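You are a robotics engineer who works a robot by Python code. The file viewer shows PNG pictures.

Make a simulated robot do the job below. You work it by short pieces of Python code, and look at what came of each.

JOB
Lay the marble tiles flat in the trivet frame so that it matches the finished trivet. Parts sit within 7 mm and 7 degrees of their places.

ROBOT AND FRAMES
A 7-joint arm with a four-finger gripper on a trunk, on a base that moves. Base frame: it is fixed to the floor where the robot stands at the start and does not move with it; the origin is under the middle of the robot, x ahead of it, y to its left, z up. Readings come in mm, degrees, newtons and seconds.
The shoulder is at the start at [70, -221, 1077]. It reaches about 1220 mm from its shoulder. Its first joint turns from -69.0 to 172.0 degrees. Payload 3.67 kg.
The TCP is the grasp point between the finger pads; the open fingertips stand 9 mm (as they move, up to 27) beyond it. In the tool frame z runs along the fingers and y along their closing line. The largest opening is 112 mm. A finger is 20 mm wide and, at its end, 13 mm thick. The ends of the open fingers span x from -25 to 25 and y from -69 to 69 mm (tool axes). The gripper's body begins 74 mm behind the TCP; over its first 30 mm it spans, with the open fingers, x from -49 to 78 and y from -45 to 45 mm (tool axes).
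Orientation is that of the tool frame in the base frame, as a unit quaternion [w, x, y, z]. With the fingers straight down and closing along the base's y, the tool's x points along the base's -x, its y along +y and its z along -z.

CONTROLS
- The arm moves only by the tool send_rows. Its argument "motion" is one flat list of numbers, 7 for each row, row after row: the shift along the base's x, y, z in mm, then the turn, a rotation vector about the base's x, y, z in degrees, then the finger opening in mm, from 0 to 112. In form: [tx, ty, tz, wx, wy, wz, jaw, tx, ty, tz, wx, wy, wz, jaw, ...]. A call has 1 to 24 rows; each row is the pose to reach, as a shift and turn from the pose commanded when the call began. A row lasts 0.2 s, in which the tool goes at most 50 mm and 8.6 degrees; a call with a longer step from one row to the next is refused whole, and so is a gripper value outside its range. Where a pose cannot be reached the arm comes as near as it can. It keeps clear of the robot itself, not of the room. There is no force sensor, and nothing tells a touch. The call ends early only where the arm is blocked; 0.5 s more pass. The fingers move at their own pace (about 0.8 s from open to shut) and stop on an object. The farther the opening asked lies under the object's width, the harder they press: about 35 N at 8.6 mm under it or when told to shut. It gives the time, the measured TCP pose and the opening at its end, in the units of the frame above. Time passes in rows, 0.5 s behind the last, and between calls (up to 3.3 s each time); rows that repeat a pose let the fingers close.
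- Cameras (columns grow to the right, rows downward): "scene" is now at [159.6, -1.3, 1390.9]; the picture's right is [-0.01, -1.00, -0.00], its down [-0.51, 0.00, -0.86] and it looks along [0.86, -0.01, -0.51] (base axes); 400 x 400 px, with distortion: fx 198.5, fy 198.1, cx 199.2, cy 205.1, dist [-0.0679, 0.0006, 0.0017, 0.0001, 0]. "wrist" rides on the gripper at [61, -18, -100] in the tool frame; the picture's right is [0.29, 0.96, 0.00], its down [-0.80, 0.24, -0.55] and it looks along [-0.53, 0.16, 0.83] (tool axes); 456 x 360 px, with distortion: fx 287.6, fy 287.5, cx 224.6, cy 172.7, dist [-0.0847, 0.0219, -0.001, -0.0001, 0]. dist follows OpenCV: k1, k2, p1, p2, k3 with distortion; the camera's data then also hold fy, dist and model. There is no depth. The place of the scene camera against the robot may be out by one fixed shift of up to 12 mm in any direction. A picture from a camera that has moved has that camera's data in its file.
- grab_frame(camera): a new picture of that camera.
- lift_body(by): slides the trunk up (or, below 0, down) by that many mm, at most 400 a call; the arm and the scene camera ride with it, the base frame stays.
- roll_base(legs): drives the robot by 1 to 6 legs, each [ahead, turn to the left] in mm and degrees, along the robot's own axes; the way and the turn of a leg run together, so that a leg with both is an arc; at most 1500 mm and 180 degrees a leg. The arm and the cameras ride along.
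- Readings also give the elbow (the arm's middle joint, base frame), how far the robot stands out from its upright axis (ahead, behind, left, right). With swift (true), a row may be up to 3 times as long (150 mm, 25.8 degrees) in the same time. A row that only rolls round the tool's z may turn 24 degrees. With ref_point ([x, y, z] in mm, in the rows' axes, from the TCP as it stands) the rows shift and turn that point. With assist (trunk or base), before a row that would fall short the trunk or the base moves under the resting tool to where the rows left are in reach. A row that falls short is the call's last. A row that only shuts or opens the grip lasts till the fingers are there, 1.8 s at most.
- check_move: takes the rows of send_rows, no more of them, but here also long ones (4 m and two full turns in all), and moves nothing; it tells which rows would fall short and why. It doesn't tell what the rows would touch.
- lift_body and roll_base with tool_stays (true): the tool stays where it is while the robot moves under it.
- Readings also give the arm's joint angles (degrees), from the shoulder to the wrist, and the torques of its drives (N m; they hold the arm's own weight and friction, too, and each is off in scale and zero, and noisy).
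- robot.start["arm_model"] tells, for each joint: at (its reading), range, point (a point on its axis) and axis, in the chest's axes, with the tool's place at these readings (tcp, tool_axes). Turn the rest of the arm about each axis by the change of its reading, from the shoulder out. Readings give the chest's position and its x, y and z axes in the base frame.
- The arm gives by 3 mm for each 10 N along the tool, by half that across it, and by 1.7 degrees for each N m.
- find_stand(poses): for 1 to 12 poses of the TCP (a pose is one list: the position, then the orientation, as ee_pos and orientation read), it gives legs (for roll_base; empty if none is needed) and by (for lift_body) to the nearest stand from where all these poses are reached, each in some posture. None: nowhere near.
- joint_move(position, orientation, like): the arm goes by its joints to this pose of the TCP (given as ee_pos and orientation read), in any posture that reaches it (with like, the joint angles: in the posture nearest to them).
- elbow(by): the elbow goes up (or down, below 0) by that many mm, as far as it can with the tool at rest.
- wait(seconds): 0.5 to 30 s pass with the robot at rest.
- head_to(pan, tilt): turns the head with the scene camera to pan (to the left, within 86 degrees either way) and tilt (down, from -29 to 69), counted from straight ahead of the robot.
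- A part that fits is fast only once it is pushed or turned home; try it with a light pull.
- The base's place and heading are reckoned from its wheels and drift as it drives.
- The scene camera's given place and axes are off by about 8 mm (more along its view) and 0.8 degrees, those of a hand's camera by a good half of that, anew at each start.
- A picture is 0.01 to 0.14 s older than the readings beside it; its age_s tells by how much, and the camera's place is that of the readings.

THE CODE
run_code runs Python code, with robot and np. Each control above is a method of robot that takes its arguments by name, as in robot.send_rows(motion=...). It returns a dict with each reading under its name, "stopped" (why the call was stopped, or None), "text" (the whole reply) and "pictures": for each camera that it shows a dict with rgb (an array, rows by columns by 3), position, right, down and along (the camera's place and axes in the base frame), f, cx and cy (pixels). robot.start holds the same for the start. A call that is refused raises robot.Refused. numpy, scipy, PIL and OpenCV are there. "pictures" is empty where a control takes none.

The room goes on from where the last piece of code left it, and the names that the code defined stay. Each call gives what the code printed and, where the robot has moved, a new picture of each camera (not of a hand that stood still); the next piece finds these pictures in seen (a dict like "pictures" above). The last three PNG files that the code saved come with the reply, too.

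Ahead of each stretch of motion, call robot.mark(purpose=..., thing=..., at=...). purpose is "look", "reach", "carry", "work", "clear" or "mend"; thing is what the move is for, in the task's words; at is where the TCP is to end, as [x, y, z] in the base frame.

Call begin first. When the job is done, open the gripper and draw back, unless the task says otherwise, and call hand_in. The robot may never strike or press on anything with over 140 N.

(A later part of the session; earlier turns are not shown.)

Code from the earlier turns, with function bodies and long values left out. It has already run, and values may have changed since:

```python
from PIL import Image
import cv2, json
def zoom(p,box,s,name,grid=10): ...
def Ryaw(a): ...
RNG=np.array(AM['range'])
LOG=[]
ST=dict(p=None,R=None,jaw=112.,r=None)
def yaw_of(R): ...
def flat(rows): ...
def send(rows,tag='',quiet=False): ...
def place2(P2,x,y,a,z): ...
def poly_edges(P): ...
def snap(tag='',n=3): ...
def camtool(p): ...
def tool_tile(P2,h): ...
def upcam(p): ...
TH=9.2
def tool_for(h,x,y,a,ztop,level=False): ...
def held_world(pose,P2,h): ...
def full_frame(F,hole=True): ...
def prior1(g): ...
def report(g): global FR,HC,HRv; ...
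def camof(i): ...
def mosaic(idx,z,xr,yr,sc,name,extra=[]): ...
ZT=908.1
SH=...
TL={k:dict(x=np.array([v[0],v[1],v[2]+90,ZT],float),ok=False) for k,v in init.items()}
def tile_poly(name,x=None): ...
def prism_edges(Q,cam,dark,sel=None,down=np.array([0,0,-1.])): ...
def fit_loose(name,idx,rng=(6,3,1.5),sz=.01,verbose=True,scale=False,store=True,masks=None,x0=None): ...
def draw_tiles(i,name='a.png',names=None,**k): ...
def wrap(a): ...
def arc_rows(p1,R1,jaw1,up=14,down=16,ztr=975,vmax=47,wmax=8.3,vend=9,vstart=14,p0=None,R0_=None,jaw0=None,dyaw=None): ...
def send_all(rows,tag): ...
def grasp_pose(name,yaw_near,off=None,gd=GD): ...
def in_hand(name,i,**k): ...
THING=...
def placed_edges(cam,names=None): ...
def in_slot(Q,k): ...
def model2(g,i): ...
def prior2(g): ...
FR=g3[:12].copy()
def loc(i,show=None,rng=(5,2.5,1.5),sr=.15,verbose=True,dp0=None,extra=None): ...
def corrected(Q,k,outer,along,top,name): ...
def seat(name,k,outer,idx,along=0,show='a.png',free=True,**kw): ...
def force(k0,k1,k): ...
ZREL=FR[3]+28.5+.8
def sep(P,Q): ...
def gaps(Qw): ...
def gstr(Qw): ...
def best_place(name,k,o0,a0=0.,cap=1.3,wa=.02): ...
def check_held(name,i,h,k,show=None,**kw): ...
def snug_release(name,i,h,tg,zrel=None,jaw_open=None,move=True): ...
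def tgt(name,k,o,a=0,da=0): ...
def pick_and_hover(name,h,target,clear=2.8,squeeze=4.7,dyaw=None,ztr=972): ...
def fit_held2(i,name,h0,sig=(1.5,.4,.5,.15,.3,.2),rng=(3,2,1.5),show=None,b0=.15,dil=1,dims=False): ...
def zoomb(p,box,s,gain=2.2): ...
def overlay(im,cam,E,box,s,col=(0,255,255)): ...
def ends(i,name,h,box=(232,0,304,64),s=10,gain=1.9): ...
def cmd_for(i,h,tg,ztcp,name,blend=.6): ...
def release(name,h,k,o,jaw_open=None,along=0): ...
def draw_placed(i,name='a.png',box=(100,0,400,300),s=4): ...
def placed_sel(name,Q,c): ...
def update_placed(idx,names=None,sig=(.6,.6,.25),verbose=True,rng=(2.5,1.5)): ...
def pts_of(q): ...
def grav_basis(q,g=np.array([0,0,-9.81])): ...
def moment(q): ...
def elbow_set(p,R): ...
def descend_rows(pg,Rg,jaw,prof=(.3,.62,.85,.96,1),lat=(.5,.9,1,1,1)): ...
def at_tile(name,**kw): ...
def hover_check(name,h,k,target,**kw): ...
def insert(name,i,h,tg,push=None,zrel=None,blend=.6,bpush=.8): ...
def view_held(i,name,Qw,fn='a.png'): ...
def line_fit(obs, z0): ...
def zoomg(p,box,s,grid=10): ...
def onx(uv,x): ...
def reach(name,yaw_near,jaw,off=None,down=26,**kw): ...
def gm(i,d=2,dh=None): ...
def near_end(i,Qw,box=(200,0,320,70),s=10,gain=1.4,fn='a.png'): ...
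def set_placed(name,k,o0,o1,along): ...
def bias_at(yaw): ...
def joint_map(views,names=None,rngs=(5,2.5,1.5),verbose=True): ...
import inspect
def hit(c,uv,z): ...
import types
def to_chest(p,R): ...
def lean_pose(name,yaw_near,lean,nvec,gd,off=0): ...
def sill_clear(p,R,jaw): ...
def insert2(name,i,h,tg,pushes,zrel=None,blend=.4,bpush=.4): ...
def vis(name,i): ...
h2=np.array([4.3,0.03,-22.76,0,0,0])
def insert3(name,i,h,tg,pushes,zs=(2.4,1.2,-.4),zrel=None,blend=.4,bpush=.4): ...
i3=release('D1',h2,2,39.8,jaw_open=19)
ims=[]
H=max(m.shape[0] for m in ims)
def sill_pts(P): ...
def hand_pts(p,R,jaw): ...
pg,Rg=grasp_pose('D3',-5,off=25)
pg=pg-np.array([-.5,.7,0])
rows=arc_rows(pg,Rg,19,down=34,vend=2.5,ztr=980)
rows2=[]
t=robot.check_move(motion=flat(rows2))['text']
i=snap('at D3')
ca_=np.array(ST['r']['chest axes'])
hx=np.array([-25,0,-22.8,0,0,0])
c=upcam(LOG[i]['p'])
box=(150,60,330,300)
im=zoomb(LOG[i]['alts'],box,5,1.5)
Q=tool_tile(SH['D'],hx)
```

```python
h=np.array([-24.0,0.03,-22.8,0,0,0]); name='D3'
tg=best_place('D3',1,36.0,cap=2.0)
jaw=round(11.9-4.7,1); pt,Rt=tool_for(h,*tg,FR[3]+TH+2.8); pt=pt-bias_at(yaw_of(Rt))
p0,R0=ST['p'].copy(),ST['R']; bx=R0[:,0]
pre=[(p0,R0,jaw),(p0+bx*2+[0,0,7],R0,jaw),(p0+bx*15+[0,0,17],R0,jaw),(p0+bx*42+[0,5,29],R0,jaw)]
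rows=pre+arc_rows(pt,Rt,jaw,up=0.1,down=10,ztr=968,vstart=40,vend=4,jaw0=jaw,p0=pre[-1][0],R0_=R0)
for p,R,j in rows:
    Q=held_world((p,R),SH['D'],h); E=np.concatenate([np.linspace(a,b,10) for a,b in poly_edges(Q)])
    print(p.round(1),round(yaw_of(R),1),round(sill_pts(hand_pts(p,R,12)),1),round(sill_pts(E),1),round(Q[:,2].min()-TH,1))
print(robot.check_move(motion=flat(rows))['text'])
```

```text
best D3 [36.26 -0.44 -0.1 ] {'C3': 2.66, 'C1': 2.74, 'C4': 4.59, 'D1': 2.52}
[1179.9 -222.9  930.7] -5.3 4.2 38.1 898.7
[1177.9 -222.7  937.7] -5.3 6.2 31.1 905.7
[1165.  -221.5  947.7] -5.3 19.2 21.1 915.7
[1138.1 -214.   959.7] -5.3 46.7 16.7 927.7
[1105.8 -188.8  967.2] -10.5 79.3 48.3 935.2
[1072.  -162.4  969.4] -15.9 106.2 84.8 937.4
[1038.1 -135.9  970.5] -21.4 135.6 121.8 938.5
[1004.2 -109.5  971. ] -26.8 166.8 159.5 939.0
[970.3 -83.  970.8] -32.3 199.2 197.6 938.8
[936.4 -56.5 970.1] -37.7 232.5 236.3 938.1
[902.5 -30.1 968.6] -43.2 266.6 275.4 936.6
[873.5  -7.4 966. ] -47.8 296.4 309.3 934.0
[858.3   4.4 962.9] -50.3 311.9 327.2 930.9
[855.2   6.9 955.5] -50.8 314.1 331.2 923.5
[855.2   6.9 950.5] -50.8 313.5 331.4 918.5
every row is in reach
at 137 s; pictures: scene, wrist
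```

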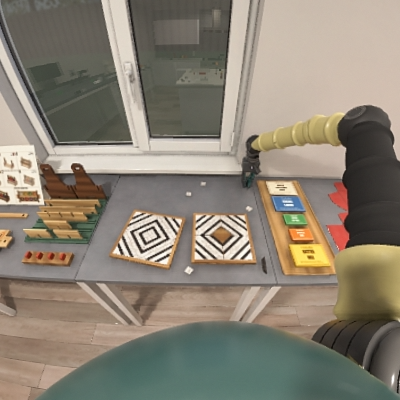

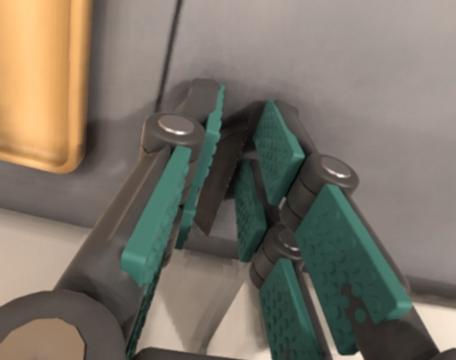

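```python
robot.mark(purpose="carry",thing=THING['D'],at=[float(v) for v in pt-[0,0,5.8]])
r=send_all(rows,'over slot D3'); i=snap('over slot D3'); LOG[i]['held']=(SH['D'],h); LOG[i]['name']='D3'; TL['D3']['gone']=True
pose=loc(i); h2=fit_held2(i,'D3',h,sig=(1.5,.4,.5,.5,.6,.2)); update_placed([i])
Qw=held_world(pose,SH['D'],h); print(in_slot(Qw,1).round(2).tolist(),gstr(Qw)); view_held(i,'D3',Qw,'b.png')
a=ends(i,'D3',h,box=(205,105,265,160),s=10,gain=1.9); b=ends(i,'D3',h,box=(180,200,240,255),s=10,gain=1.9)
Image.fromarray(np.vstack([a,b])).save('a.png')
```

```text
[66] over slot D3 n=15 t=140.5 stop=None pos=[856.7   9.2 950.2] err=[ 1.54  2.27 -0.27] yaw=-50.77 rerr=[-0.15 -0.05  0.03] jaw=12.2 q=[128.8, 21.3, 11.9, 122.5, 105.4, 23.6, -52.1]
  snap[67] means=[118, 105, 109] camtool=[853.11   9.75 950.8 ] err=[-2.04  2.82  0.33] yaw=-50.82 rerr=[-0.14 -0.01 -0.02]
  loc[67] dp=[ 1.03 -1.9   1.02 -0.12 -0.06 -0.13  0.34] n=660 med=0.038 sd=[0.12 0.12 0.15 0.05] true-cmd=[-1.02  0.92  1.36] rot-cmd=[-0.26 -0.08 -0.14]
  held [-24.12   0.18 -22.81   0.29   0.16  -0.     0.    -0.  ] d [-0.12  0.15 -0.01  0.29  0.16 -0.  ] n [40  2  0  8] res [0.08, -1.22, -0.04]
  A1 k2 outer 80.38 80.08 along -0.33 moved [ 0.54 -0.13  0.13] n [[62, 0, 106, 23]]
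  A3 k0 outer 80.32 80.40 along 0.54 moved [ 0.08 -0.09 -0.03] n [[36, 0, 47, 9]]
  A2 k3 outer 80.41 80.23 along 0.12 moved [ 0.03 -0.38 -0.04] n [[31, 9, 108]]
  A4 k1 outer 80.63 80.18 along 0.27 moved [0.11 0.1  0.06] n [[56, 23, 36]]
  C3 k1 outer 53.01 54.30 along 0.67 moved [-0.   -0.16 -0.09] n [[6, 9, 0, 11]]
  C2 k3 outer 54.17 54.13 along 0.19 moved [ 0.25 -0.6  -0.19] n [[92, 12, 63, 27]]
  D2 k3 outer 39.46 37.54 along 1.29 moved [ 0.04 -0.56  0.2 ] n [[3, 0, 15, 18]]
  C1 k0 outer 53.98 54.10 along 0.98 moved [ 0.16 -0.41  0.03] n [[36, 11, 14, 12]]
  C4 k2 outer 54.40 54.03 along 0.19 moved [ 0.09 -0.37  0.07] n [[125, 27, 65, 12]]
  D1 k2 outer 38.76 38.40 along -0.19 moved [ 0.26  0.04 -0.09] n [[0, 19, 4]]
[[35.82, -36.12, 12.91], [36.13, 35.87, 12.59], [24.18, 24.03, 12.67], [23.97, -24.17, 12.88]] {'C3': 2.87, 'C1': 3.46, 'C4': 3.97, 'D1': 1.85}
at 141 s; pictures: scene, wrist, b.png, a.png
```

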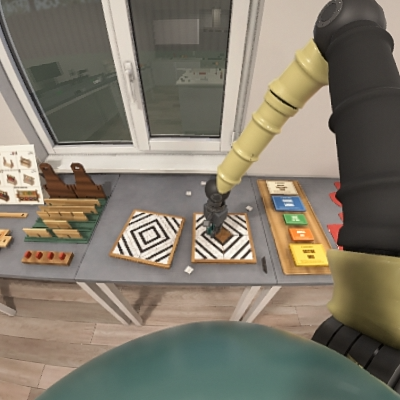

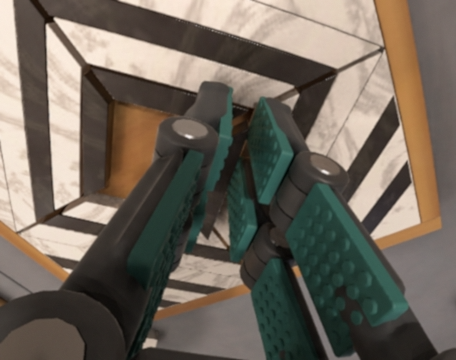

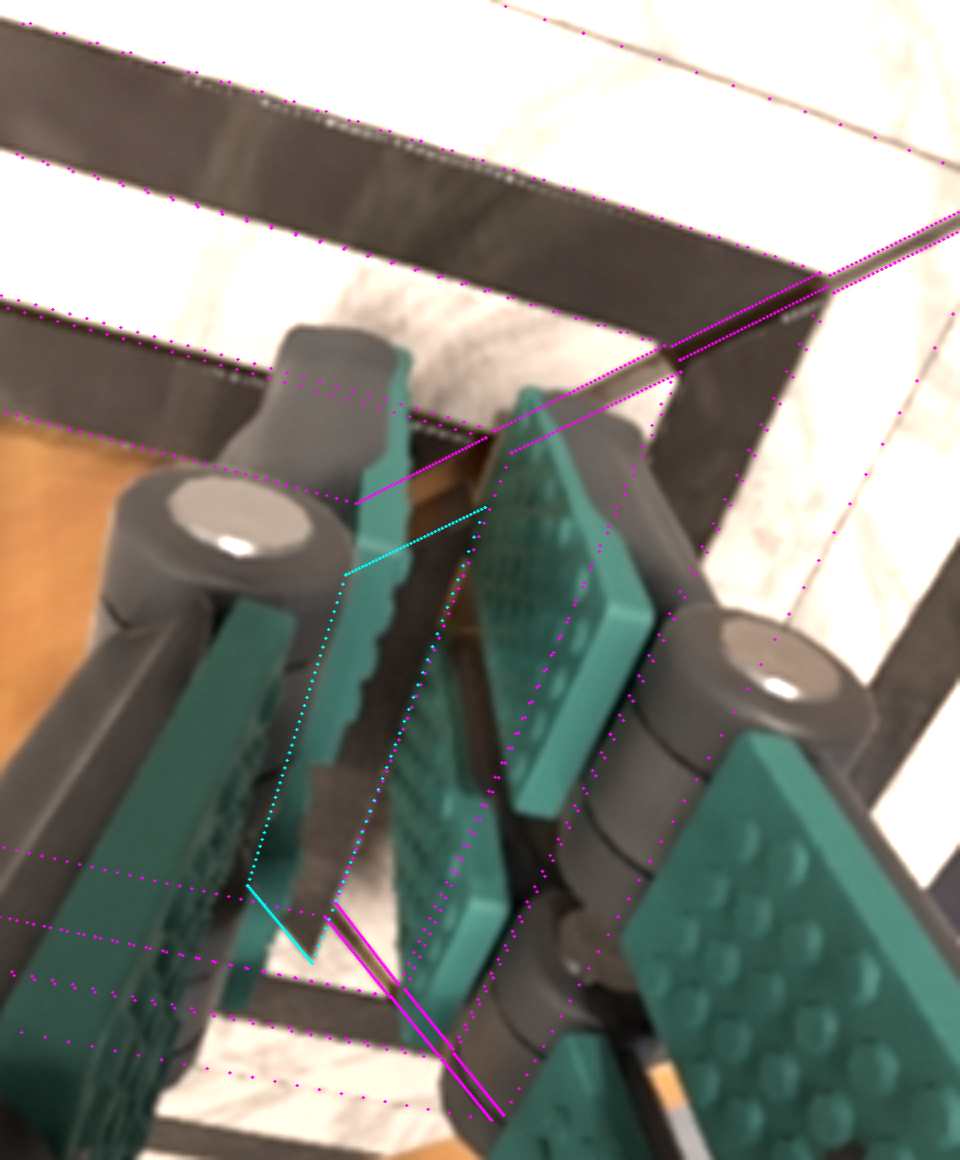

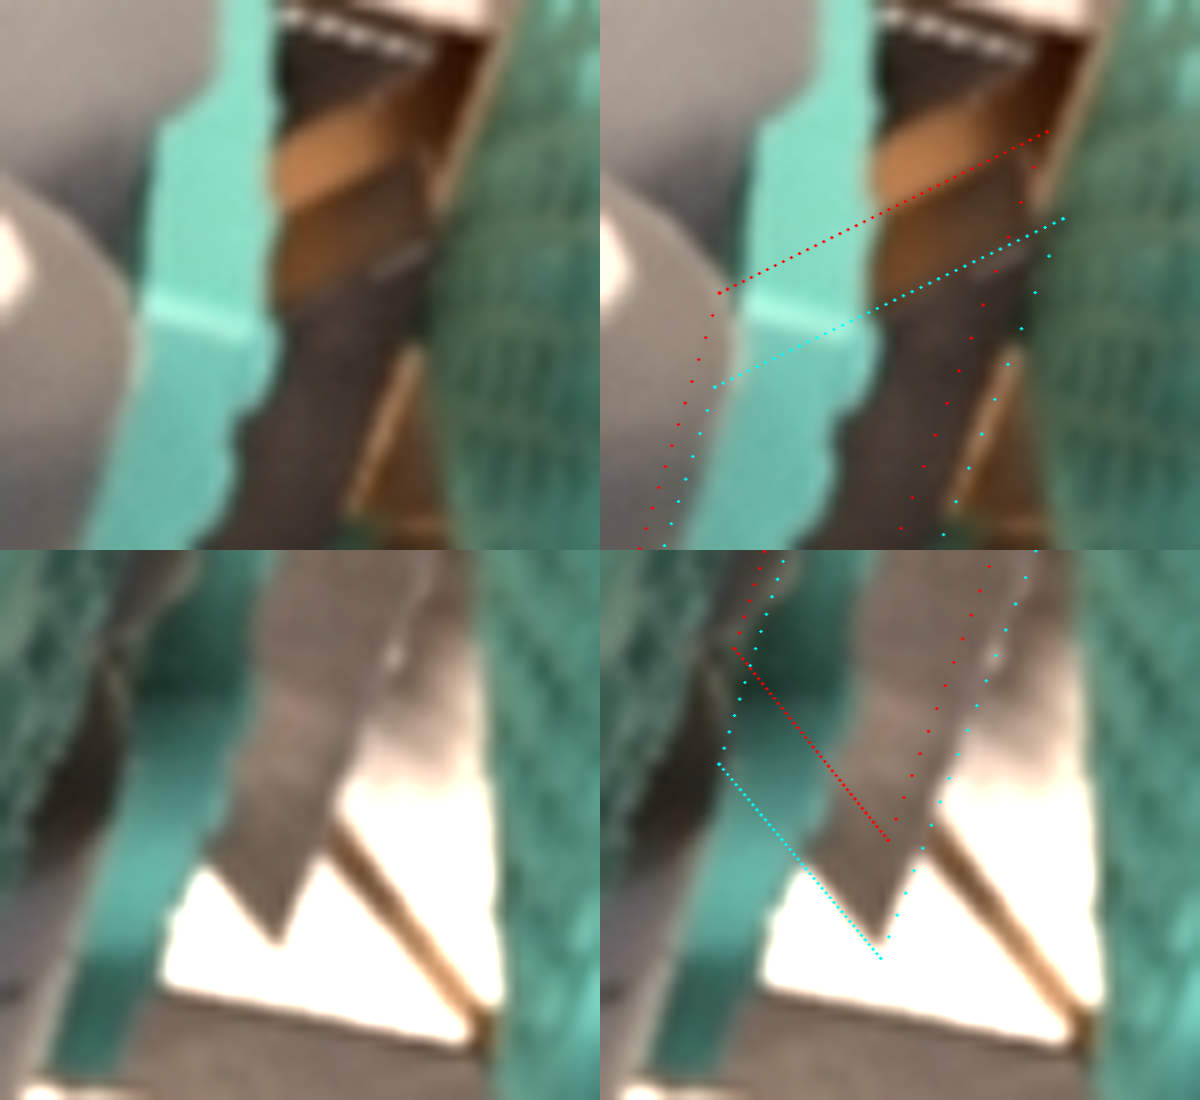

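```python
h2=np.array([-24.1,0.25,-22.8,0,0,0])
tg=best_place('D3',1,36.2,cap=2.0)
i2=insert('D3',i,h2,tg,push=tgt('D3',1,39.7,0.0),blend=.4,bpush=.4)
pose=loc(i2); Qw=held_world(pose,SH['D'],h2); print(in_slot(Qw,1).round(2).tolist(),gstr(Qw))
a=ends(i2,'D3',h2,box=(205,105,265,160),s=10,gain=1.9); b=ends(i2,'D3',h2,box=(180,200,240,255),s=10,gain=1.9)
Image.fromarray(np.vstack([a,b])).save('a.png')
```

```text
best D3 [36.25 -0.74 -0.17] {'C3': 2.55, 'C1': 2.82, 'C4': 4.61, 'D1': 2.48}
  insert [[2.37, 1.16, -1.39], [2.37, 1.16, -3.39], [2.37, 1.16, -5.89], [4.51, 3.88, -5.89]]
[67] in D3 n=4 t=141.6 stop=None pos=[858.    9.  946.9] err=[-1.67 -1.81  2.33] yaw=-55.95 rerr=[-0.2   0.11 -0.04] jaw=12.4 q=[128.1, 20.7, 11.9, 121.6, 106.7, 23.4, -48.0]
  snap[68] means=[103, 99, 111] camtool=[856.05  10.98 946.54] err=[-3.62  0.17  1.97] yaw=-56.00 rerr=[-0.18  0.22 -0.08]
  loc[68] dp=[ 0.9  -1.2   0.64 -0.1  -0.1  -0.08  0.33] n=706 med=0.038 sd=[0.11 0.1  0.13 0.05] true-cmd=[-2.71 -1.03  2.61] rot-cmd=[-0.28  0.12 -0.16]
[[33.54, -36.72, 8.17], [40.28, 34.96, 7.96], [27.32, 24.23, 8.04], [22.81, -23.76, 8.19]] {'C3': -0.7, 'C1': 2.86, 'C4': 5.92, 'D1': 3.92}
at 142 s; pictures: scene, wrist, a.png
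```

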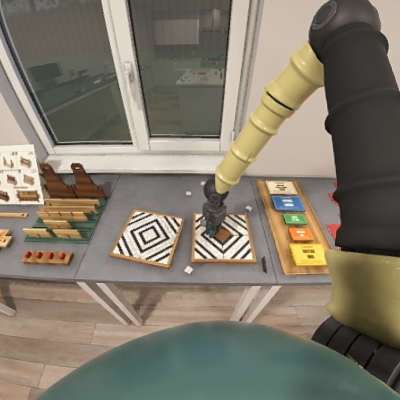

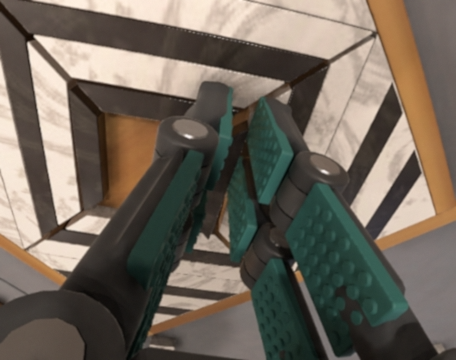

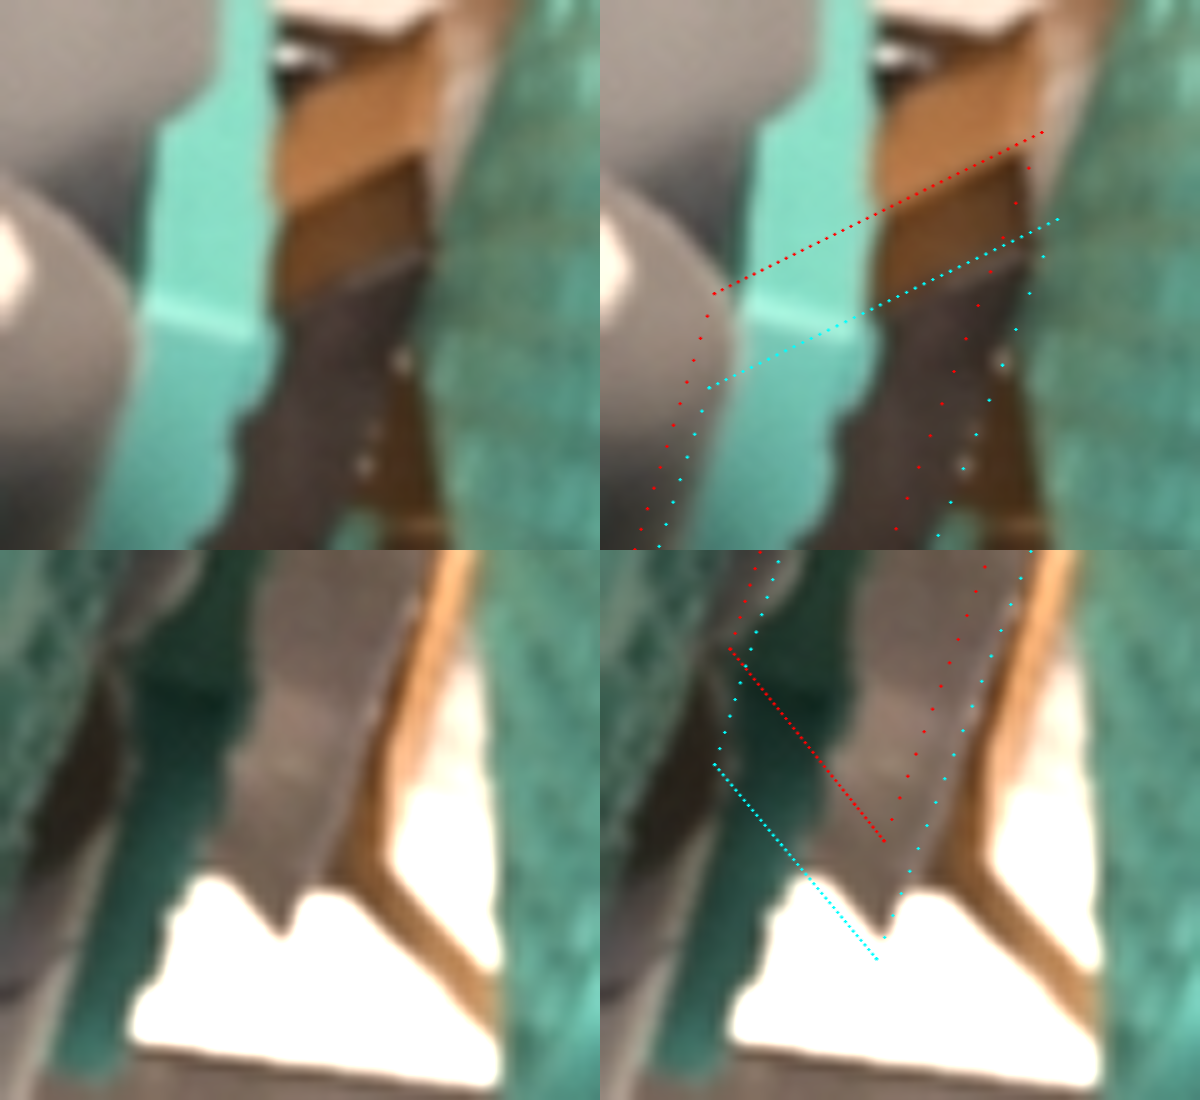

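```python
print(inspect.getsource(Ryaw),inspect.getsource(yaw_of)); print(R0.round(3))
R0=np.diag([-1.,1.,-1.]); print(yaw_of(Ryaw(-50.7)))
import dis
used=set()
for k_,v_ in list(globals().items()):
    if isinstance(v_,types.FunctionType) and v_.__globals__ is globals():
        def walk(co):
            for ins in dis.get_instructions(co):
                if ins.opname=='LOAD_GLOBAL': used.add(ins.argval)
            for c_ in co.co_consts:
                if isinstance(c_,types.CodeType): walk(c_)
        walk(v_.__code__)
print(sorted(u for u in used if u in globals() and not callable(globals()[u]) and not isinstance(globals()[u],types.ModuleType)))
rows=[(*cmd_for(67,h2,tgt('D3',1,o_,0.0),z_,'D3',.4),ST['jaw']) for o_,z_ in ((38.4,ZREL+.4),(39.3,ZREL))]
for p,R,j in rows: print(p-ST['p'],yaw_of(R))
print(ST['r']['joint torques'],LOG[67]['r']['joint torques'])
```

```text
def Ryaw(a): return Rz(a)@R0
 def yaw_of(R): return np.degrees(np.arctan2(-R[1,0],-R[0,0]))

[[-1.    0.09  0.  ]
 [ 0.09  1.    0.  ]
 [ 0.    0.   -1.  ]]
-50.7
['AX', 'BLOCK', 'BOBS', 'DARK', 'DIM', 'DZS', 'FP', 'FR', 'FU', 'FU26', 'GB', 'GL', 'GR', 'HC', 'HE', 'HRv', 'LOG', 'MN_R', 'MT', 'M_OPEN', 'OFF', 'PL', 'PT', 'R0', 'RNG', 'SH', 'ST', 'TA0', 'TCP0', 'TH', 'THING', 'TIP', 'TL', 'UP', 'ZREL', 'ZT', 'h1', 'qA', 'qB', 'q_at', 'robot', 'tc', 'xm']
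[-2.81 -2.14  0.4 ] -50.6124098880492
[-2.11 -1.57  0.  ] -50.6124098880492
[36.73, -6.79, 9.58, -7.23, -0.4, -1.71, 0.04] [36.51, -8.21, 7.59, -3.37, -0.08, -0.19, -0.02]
at 142 s; pictures: none, as the robot has not moved
```

```python
robot.mark(purpose="mend",thing=THING['D'],at=[float(v) for v in rows[-1][0]])
r=send(rows,'square D3'); i2=snap('in D3 again'); LOG[i2]['held']=(SH['D'],h2); LOG[i2]['name']='D3'
pose=loc(i2); Qw=held_world(pose,SH['D'],h2); update_placed([i2],['C3','C4','C1','D1','D2']); print(in_slot(Qw,1).round(2).tolist(),gstr(Qw)); print(r['joint torques'])
a=ends(i2,'D3',h2,box=(205,105,265,160),s=10,gain=1.9); b=ends(i2,'D3',h2,box=(180,200,240,255),s=10,gain=1.9)
Image.fromarray(np.vstack([a,b])).save('a.png'); view_held(i2,'D3',Qw,'b.png')
```

```text
[68] square D3 n=2 t=142.3 stop=None pos=[857.8  10.7 945.7] err=[0.25 1.46 1.13] yaw=-50.67 rerr=[ 0.04  0.36 -0.06] jaw=12.4 q=[127.8, 21.9, 12.6, 121.8, 105.5, 24.2, -52.7]
  snap[69] means=[100, 106, 104] camtool=[856.06  11.08 946.03] err=[-1.5   1.83  1.46] yaw=-50.58 rerr=[0.1  0.34 0.04]
  loc[69] dp=[ 0.22 -0.97 -0.29 -0.28  0.02 -0.24  0.33] n=625 med=0.046 sd=[0.12 0.12 0.15 0.05] true-cmd=[-1.28  0.86  1.17] rot-cmd=[-0.18  0.36 -0.21]
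  C3 k1 outer 53.73 54.30 along 0.94 moved [0.14 0.39 0.4 ] n [[6, 5, 0, 11]]
  C4 k2 outer 54.31 53.86 along 0.50 moved [-0.15 -0.29  0.04] n [[131, 28, 68, 13]]
  C1 k0 outer 54.16 54.22 along 0.90 moved [ 0.03 -0.16  0.03] n [[37, 10, 18, 12]]
  D1 k2 outer 38.60 38.36 along -0.38 moved [ 0.2   0.03 -0.09] n [[2, 19, 6]]
  D2 k3 outer 39.56 37.56 along 1.45 moved [ 0.05 -0.15  0.07] n [[3, 0, 1, 19]]
[[38.7, -35.68, 6.45], [38.85, 36.32, 6.55], [26.93, 24.44, 6.62], [26.82, -23.76, 6.55]] {'C3': 0.61, 'C1': 4.03, 'C4': 4.0, 'D1': 3.27}
[37.75, -7.91, 8.38, -4.86, -0.14, -0.3, 0.02]
at 142 s; pictures: scene, wrist, a.png, b.png
```

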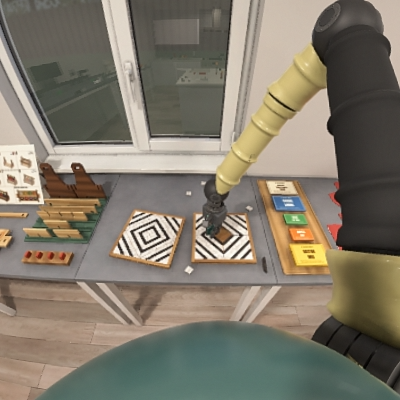

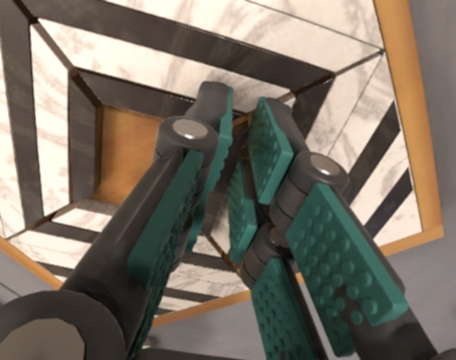

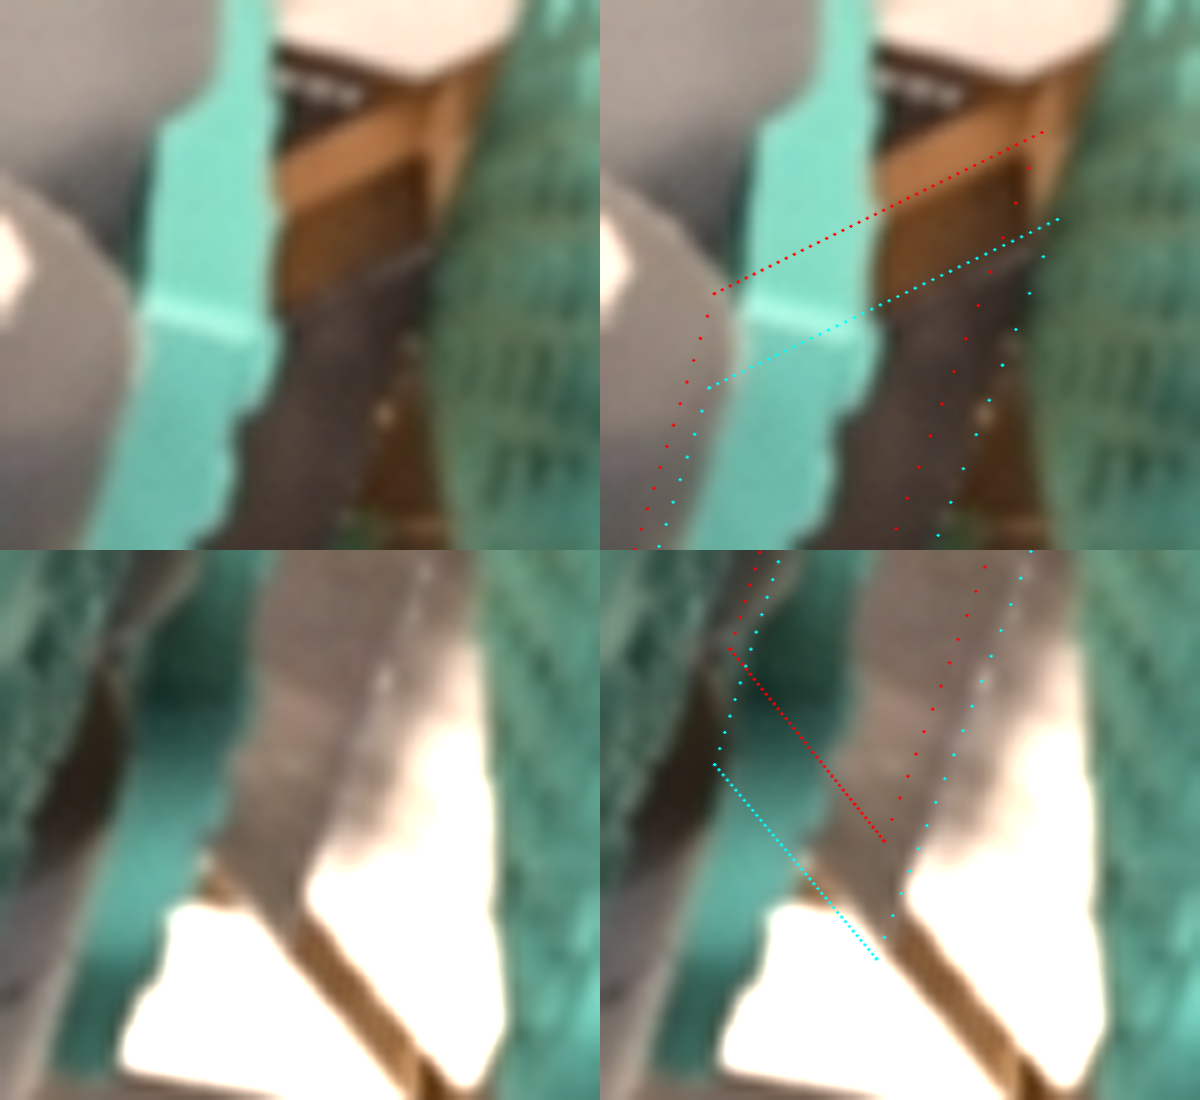

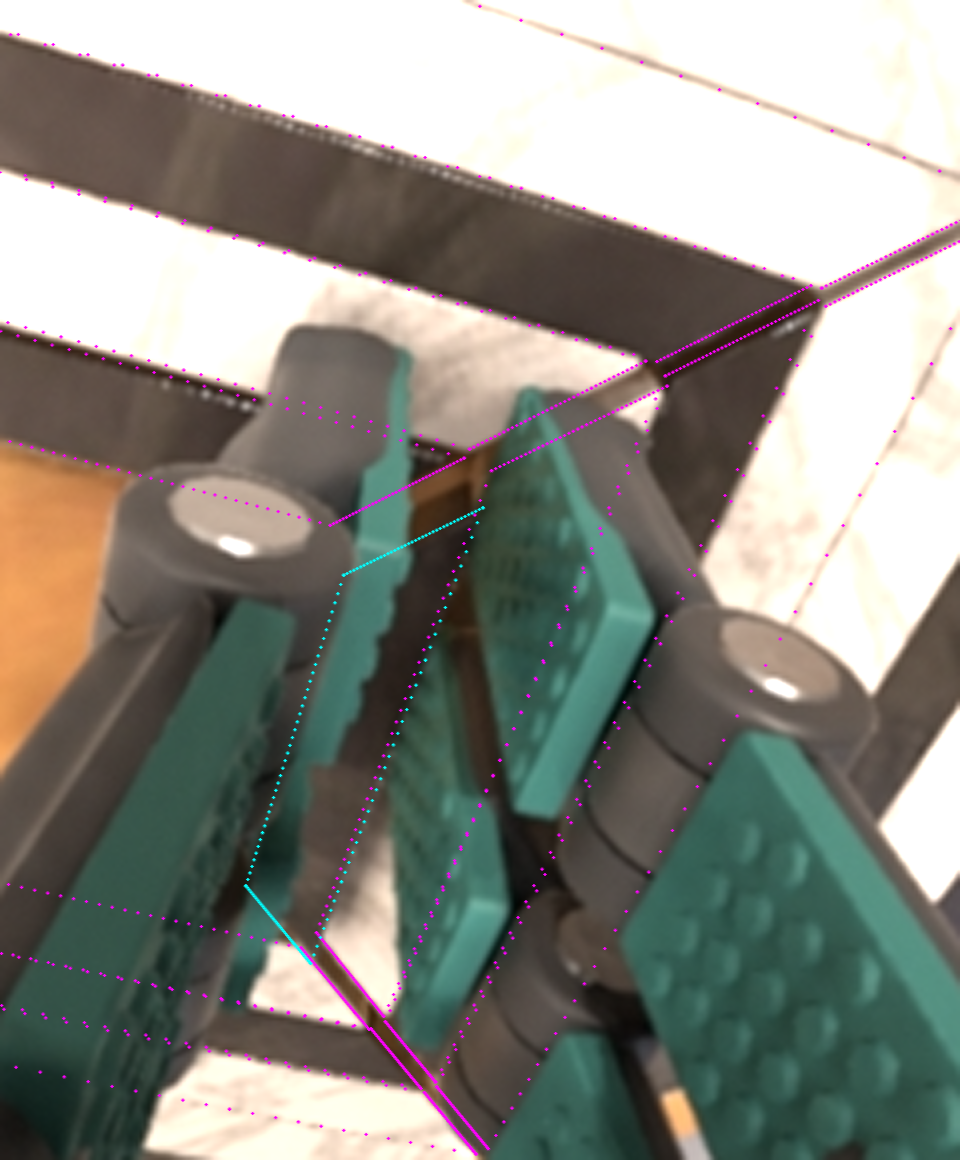

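```python
i3=release('D3',h2,1,39,jaw_open=19); update_placed([i3],['D3','C3','D1','D2'],sig=(1,1,.4),rng=(3,2,1.5)); draw_placed(i3)
```

```text
[69] open D3 n=1 t=142.9 stop=None pos=[858.   10.8 945.5] err=[0.45 1.56 0.93] yaw=-50.57 rerr=[ 0.05 -0.15  0.05] jaw=18.2 q=[127.9, 21.3, 12.2, 121.9, 104.6, 23.4, -51.6]
  snap[70] means=[104, 116, 107] camtool=[856.56  11.4  945.78] err=[-1.    2.15  1.21] yaw=-50.64 rerr=[ 0.08 -0.15 -0.03]
  loc[70] dp=[-0.2  -0.82 -0.51 -0.12 -0.04 -0.1   0.34] n=624 med=0.041 sd=[0.13 0.11 0.15 0.05] true-cmd=[-1.2   1.33  0.7 ] rot-cmd=[-0.04 -0.19 -0.13]
  D3 k1 outer 39.25 39.07 along 0.94 moved [-0.07  0.7   0.26] n [[2, 0, 0, 3]]
  C3 k1 outer 54.30 54.12 along 0.64 moved [ 0.37 -0.14  0.41] n [[12, 7, 59, 11]]
  D1 k2 outer 38.57 38.51 along -0.62 moved [ 0.13  0.19 -0.14] n [[3, 17]]
  D2 k3 outer 39.73 37.66 along 1.53 moved [-0.06 -0.14  0.05] n [[2, 0, 15, 19]]
at 143 s; pictures: scene, wrist, a.png
```

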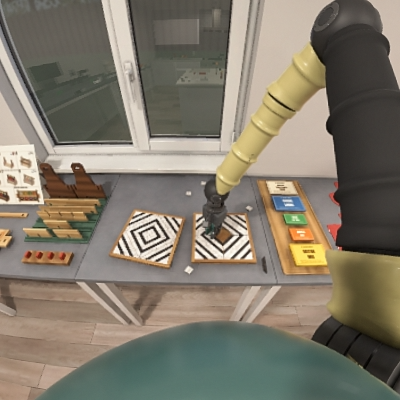

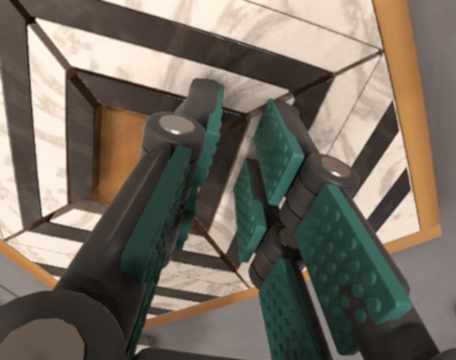

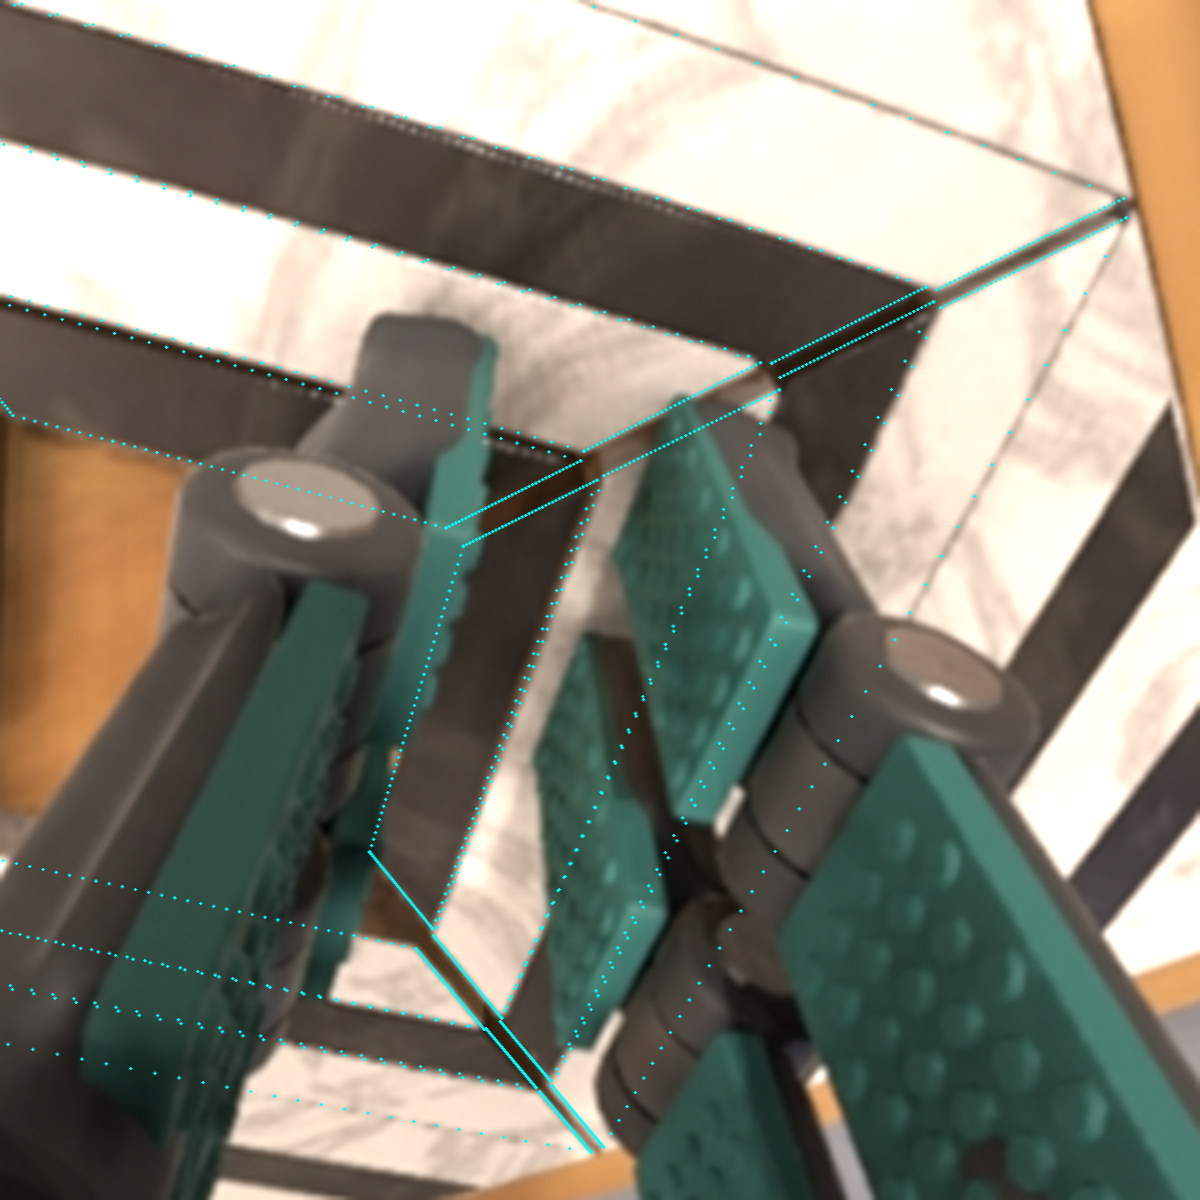

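```python
print(FR)
E_,pol_,ch_,w_=full_frame(FR); Pf=E_.reshape(-1,3)[:,:2].astype(np.float32); hull=cv2.convexHull(Pf); print(hull.reshape(-1,2).round(1).tolist())
def room(name,yw,jaw,off=0):
    pg,Rg=grasp_pose(name,yw,off=off)
    C=[pg+Rg@np.array([sx*26,sy*(jaw/2+15),0]) for sx in np.linspace(-1,1,9) for sy in (-1,1)]
    return yaw_of(Rg),min(-cv2.pointPolygonTest(hull,(float(c_[0]),float(c_[1])),True) for c_ in C),sill_pts(hand_pts(pg,Rg,jaw))
print('D4',room('D4',-10,19))
for n_,yws in (('E1',(-7,-97)),('E2',(-12,)),('E3',(-49,41)),('E4',(-39,51))):
    for yw in yws: print(n_,np.round(room(n_,yw,31),1))
print(RNG)
```

```text
[845.97 -29.85 -50.7  916.37  80.7   95.02 107.08 122.62 134.58 160.32 177.29  -0.31]
[[958.2999877929688, -167.0], [983.2000122070312, 82.4000015258789], [733.7000122070312, 107.30000305175781], [708.7999877929688, -142.10000610351562]]
D4 (np.float64(-9.85159770338781), 8.281230531750593, np.float64(459.8345021724045))
E1 [ -6.6 113.4  70.8]
E1 [-96.6 109.1  74.1]
E2 [-12.5 196.    1.1]
E3 [-48.9  23.3 149.7]
E3 [ 41.1  13.6 149.8]
E4 [-38.8  20.4 473.2]
E4 [ 51.2   1.  474.4]
[[ -66.  170.]
 [ -23.  147.]
 [-147.  147.]
 [   2.  144.]
 [-164.  164.]
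 [-115.  115.]
 [-172.  172.]]
at 143 s; pictures: none, as the robot has not moved
```

```python
i,h=reach('D4',-10,19)
```

```text
[70] at D4 n=9 t=145.2 stop=None pos=[ 703.5 -174.4  931.1] err=[0.73 0.74 0.4 ] yaw=-9.76 rerr=[-0.23  0.02  0.1 ] jaw=18.2 q=[137.9, 40.7, -9.6, 140.3, 59.9, 25.1, -71.2]
  snap[71] means=[116, 114, 120] camtool=[ 700.56 -173.77  932.24] err=[-2.21  1.36  1.54] yaw=-9.75 rerr=[-0.16 -0.05  0.1 ]
  lean [0.   0.05] moment [ 32.71 -43.75]
  expected [ -1.42  -0.2  -23.91 179.97   0.     0.  ]
  held [ -1.28  -0.07 -23.27 180.06   0.01  -0.     0.    -0.  ] d [ 0.14  0.14  0.64  0.09  0.01 -0.  ] n [43 24 24 32] res [-0.15, -0.18, 0.58, -0.41]
at 145 s; pictures: scene, wrist, a.png
```

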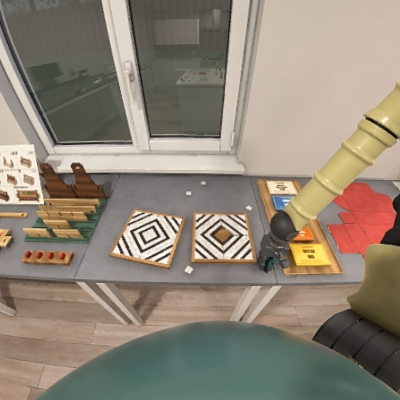

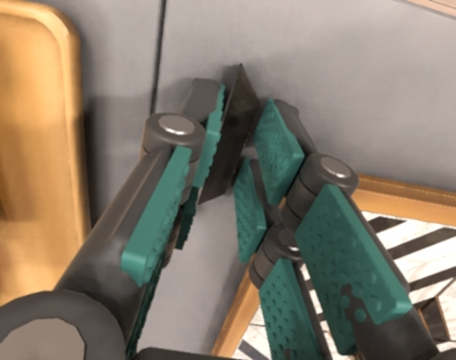

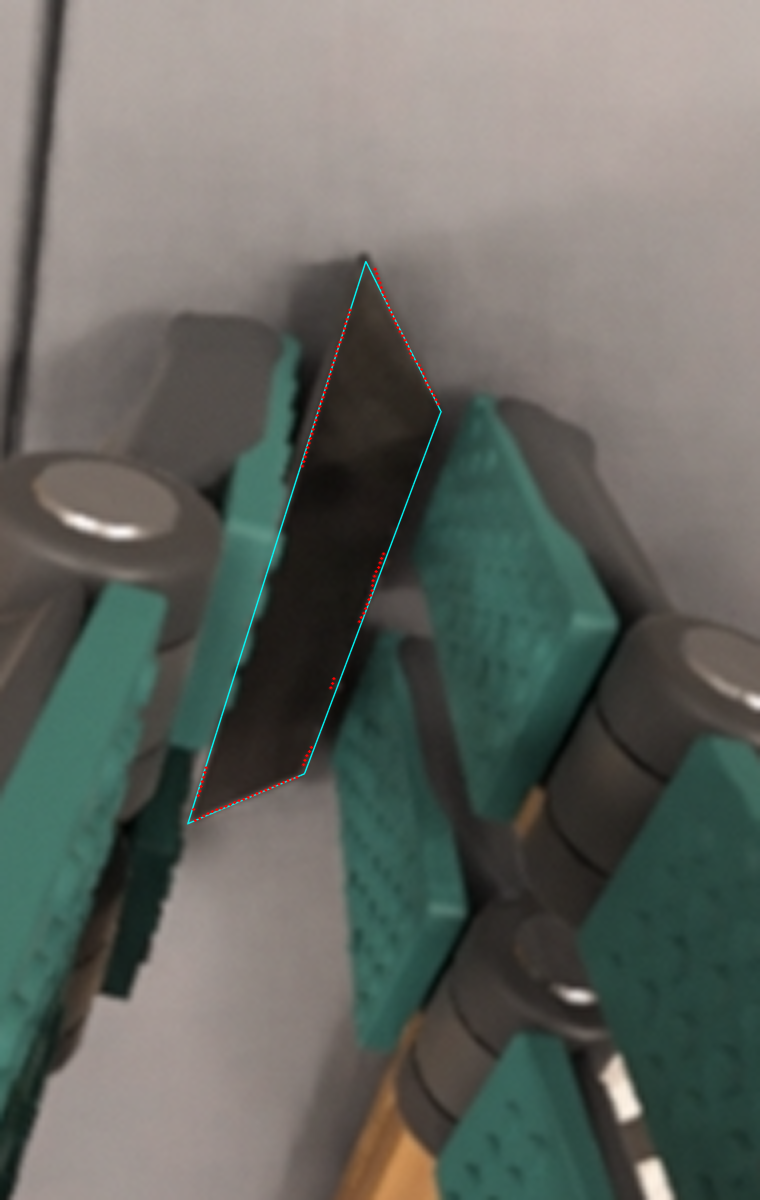

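```python
h=np.array([-1.2,0.03,-23.1,180,0,0])
tg=best_place('D4',0,37.2,cap=2.0)
i,h2=hover_check('D4',h,0,tg)
a=ends(i,'D4',h2,box=(215,55,275,110),s=10,gain=1.9); b=ends(i,'D4',h2,box=(190,165,250,220),s=10,gain=1.9)
Image.fromarray(np.vstack([a,b])).save('b.png')
```

```text
best D4 [37.45  1.49 -0.03] {'C3': 2.36, 'C2': 5.12, 'D2': 2.23, 'C1': 2.24, 'D3': 2.9}
[71] over slot D4 n=11 t=148.0 stop=None pos=[866.7 -53.4 952. ] err=[0.22 1.08 1.23] yaw=39.26 rerr=[-0.11 -0.04 -0.  ] jaw=11.9 q=[130.2, 29.7, 9.5, 122.0, 103.0, 27.0, -148.1]
  snap[72] means=[115, 116, 110] camtool=[865.51 -53.65 951.36] err=[-0.97  0.83  0.6 ] yaw=39.25 rerr=[-0.1  -0.09 -0.02]
  lean [-0.02  0.05] moment [ 43.41 -36.41]
  loc[72] dp=[-0.19 -0.36  0.42 -0.01 -0.02 -0.02  0.33] n=843 med=0.044 sd=[0.13 0.1  0.05 0.04] true-cmd=[-1.15  0.47  1.02] rot-cmd=[-0.11 -0.12 -0.04]
  held [ -1.23   0.22 -23.29 179.99  -0.05   0.    -0.     0.  ] d [-0.03  0.19 -0.19 -0.01 -0.05  0.  ] n [16 11 14 26] res [0.16, 0.39, 0.01, 0.06]
  A1 k2 outer 80.35 80.70 along -0.36 moved [-0.19  0.23 -0.24] n [[53, 0, 69]]
  A3 k0 outer 80.38 80.19 along 0.55 moved [-0.04  0.05  0.1 ] n [[102, 0, 84]]
  A2 k3 outer 80.72 80.35 along 0.13 moved [-0.16 -0.13  0.07] n [[0, 0, 54]]
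  A4 k1 outer 80.39 79.97 along 0.27 moved [-0.17 -0.14 -0.01] n [[7, 0, 13]]
  C3 k1 outer 54.41 54.24 along 0.64 moved [ 0.09  0.07 -0.  ] n [[10, 0, 7]]
  C2 k3 outer 54.23 54.35 along 0.04 moved [-0.2   0.01 -0.09] n [[106, 22, 79, 23]]
  D2 k3 outer 39.18 37.49 along 1.50 moved [ 0.28  0.22 -0.3 ] n [[5, 42, 1]]
  C1 k0 outer 53.84 54.60 along 0.31 moved [-0.4  -0.37 -0.38] n [[56, 0, 14, 26]]
  C4 k2 outer 54.68 54.17 along 0.23 moved [-0.01  0.44  0.03] n [[74, 23, 43]]
  D1 k2 outer 38.62 38.55 along -0.46 moved [-0.15 -0.06  0.  ] n [[16, 17, 20, 18]]
[[37.12, -35.09, 12.16], [37.24, 36.91, 12.13], [25.32, 25.03, 12.1], [25.24, -23.17, 12.12]] {'C3': 2.98, 'C2': 4.74, 'D2': 1.48, 'C1': 2.34, 'D3': 3.12}
at 148 s; pictures: scene, wrist, a.png, b.png
```

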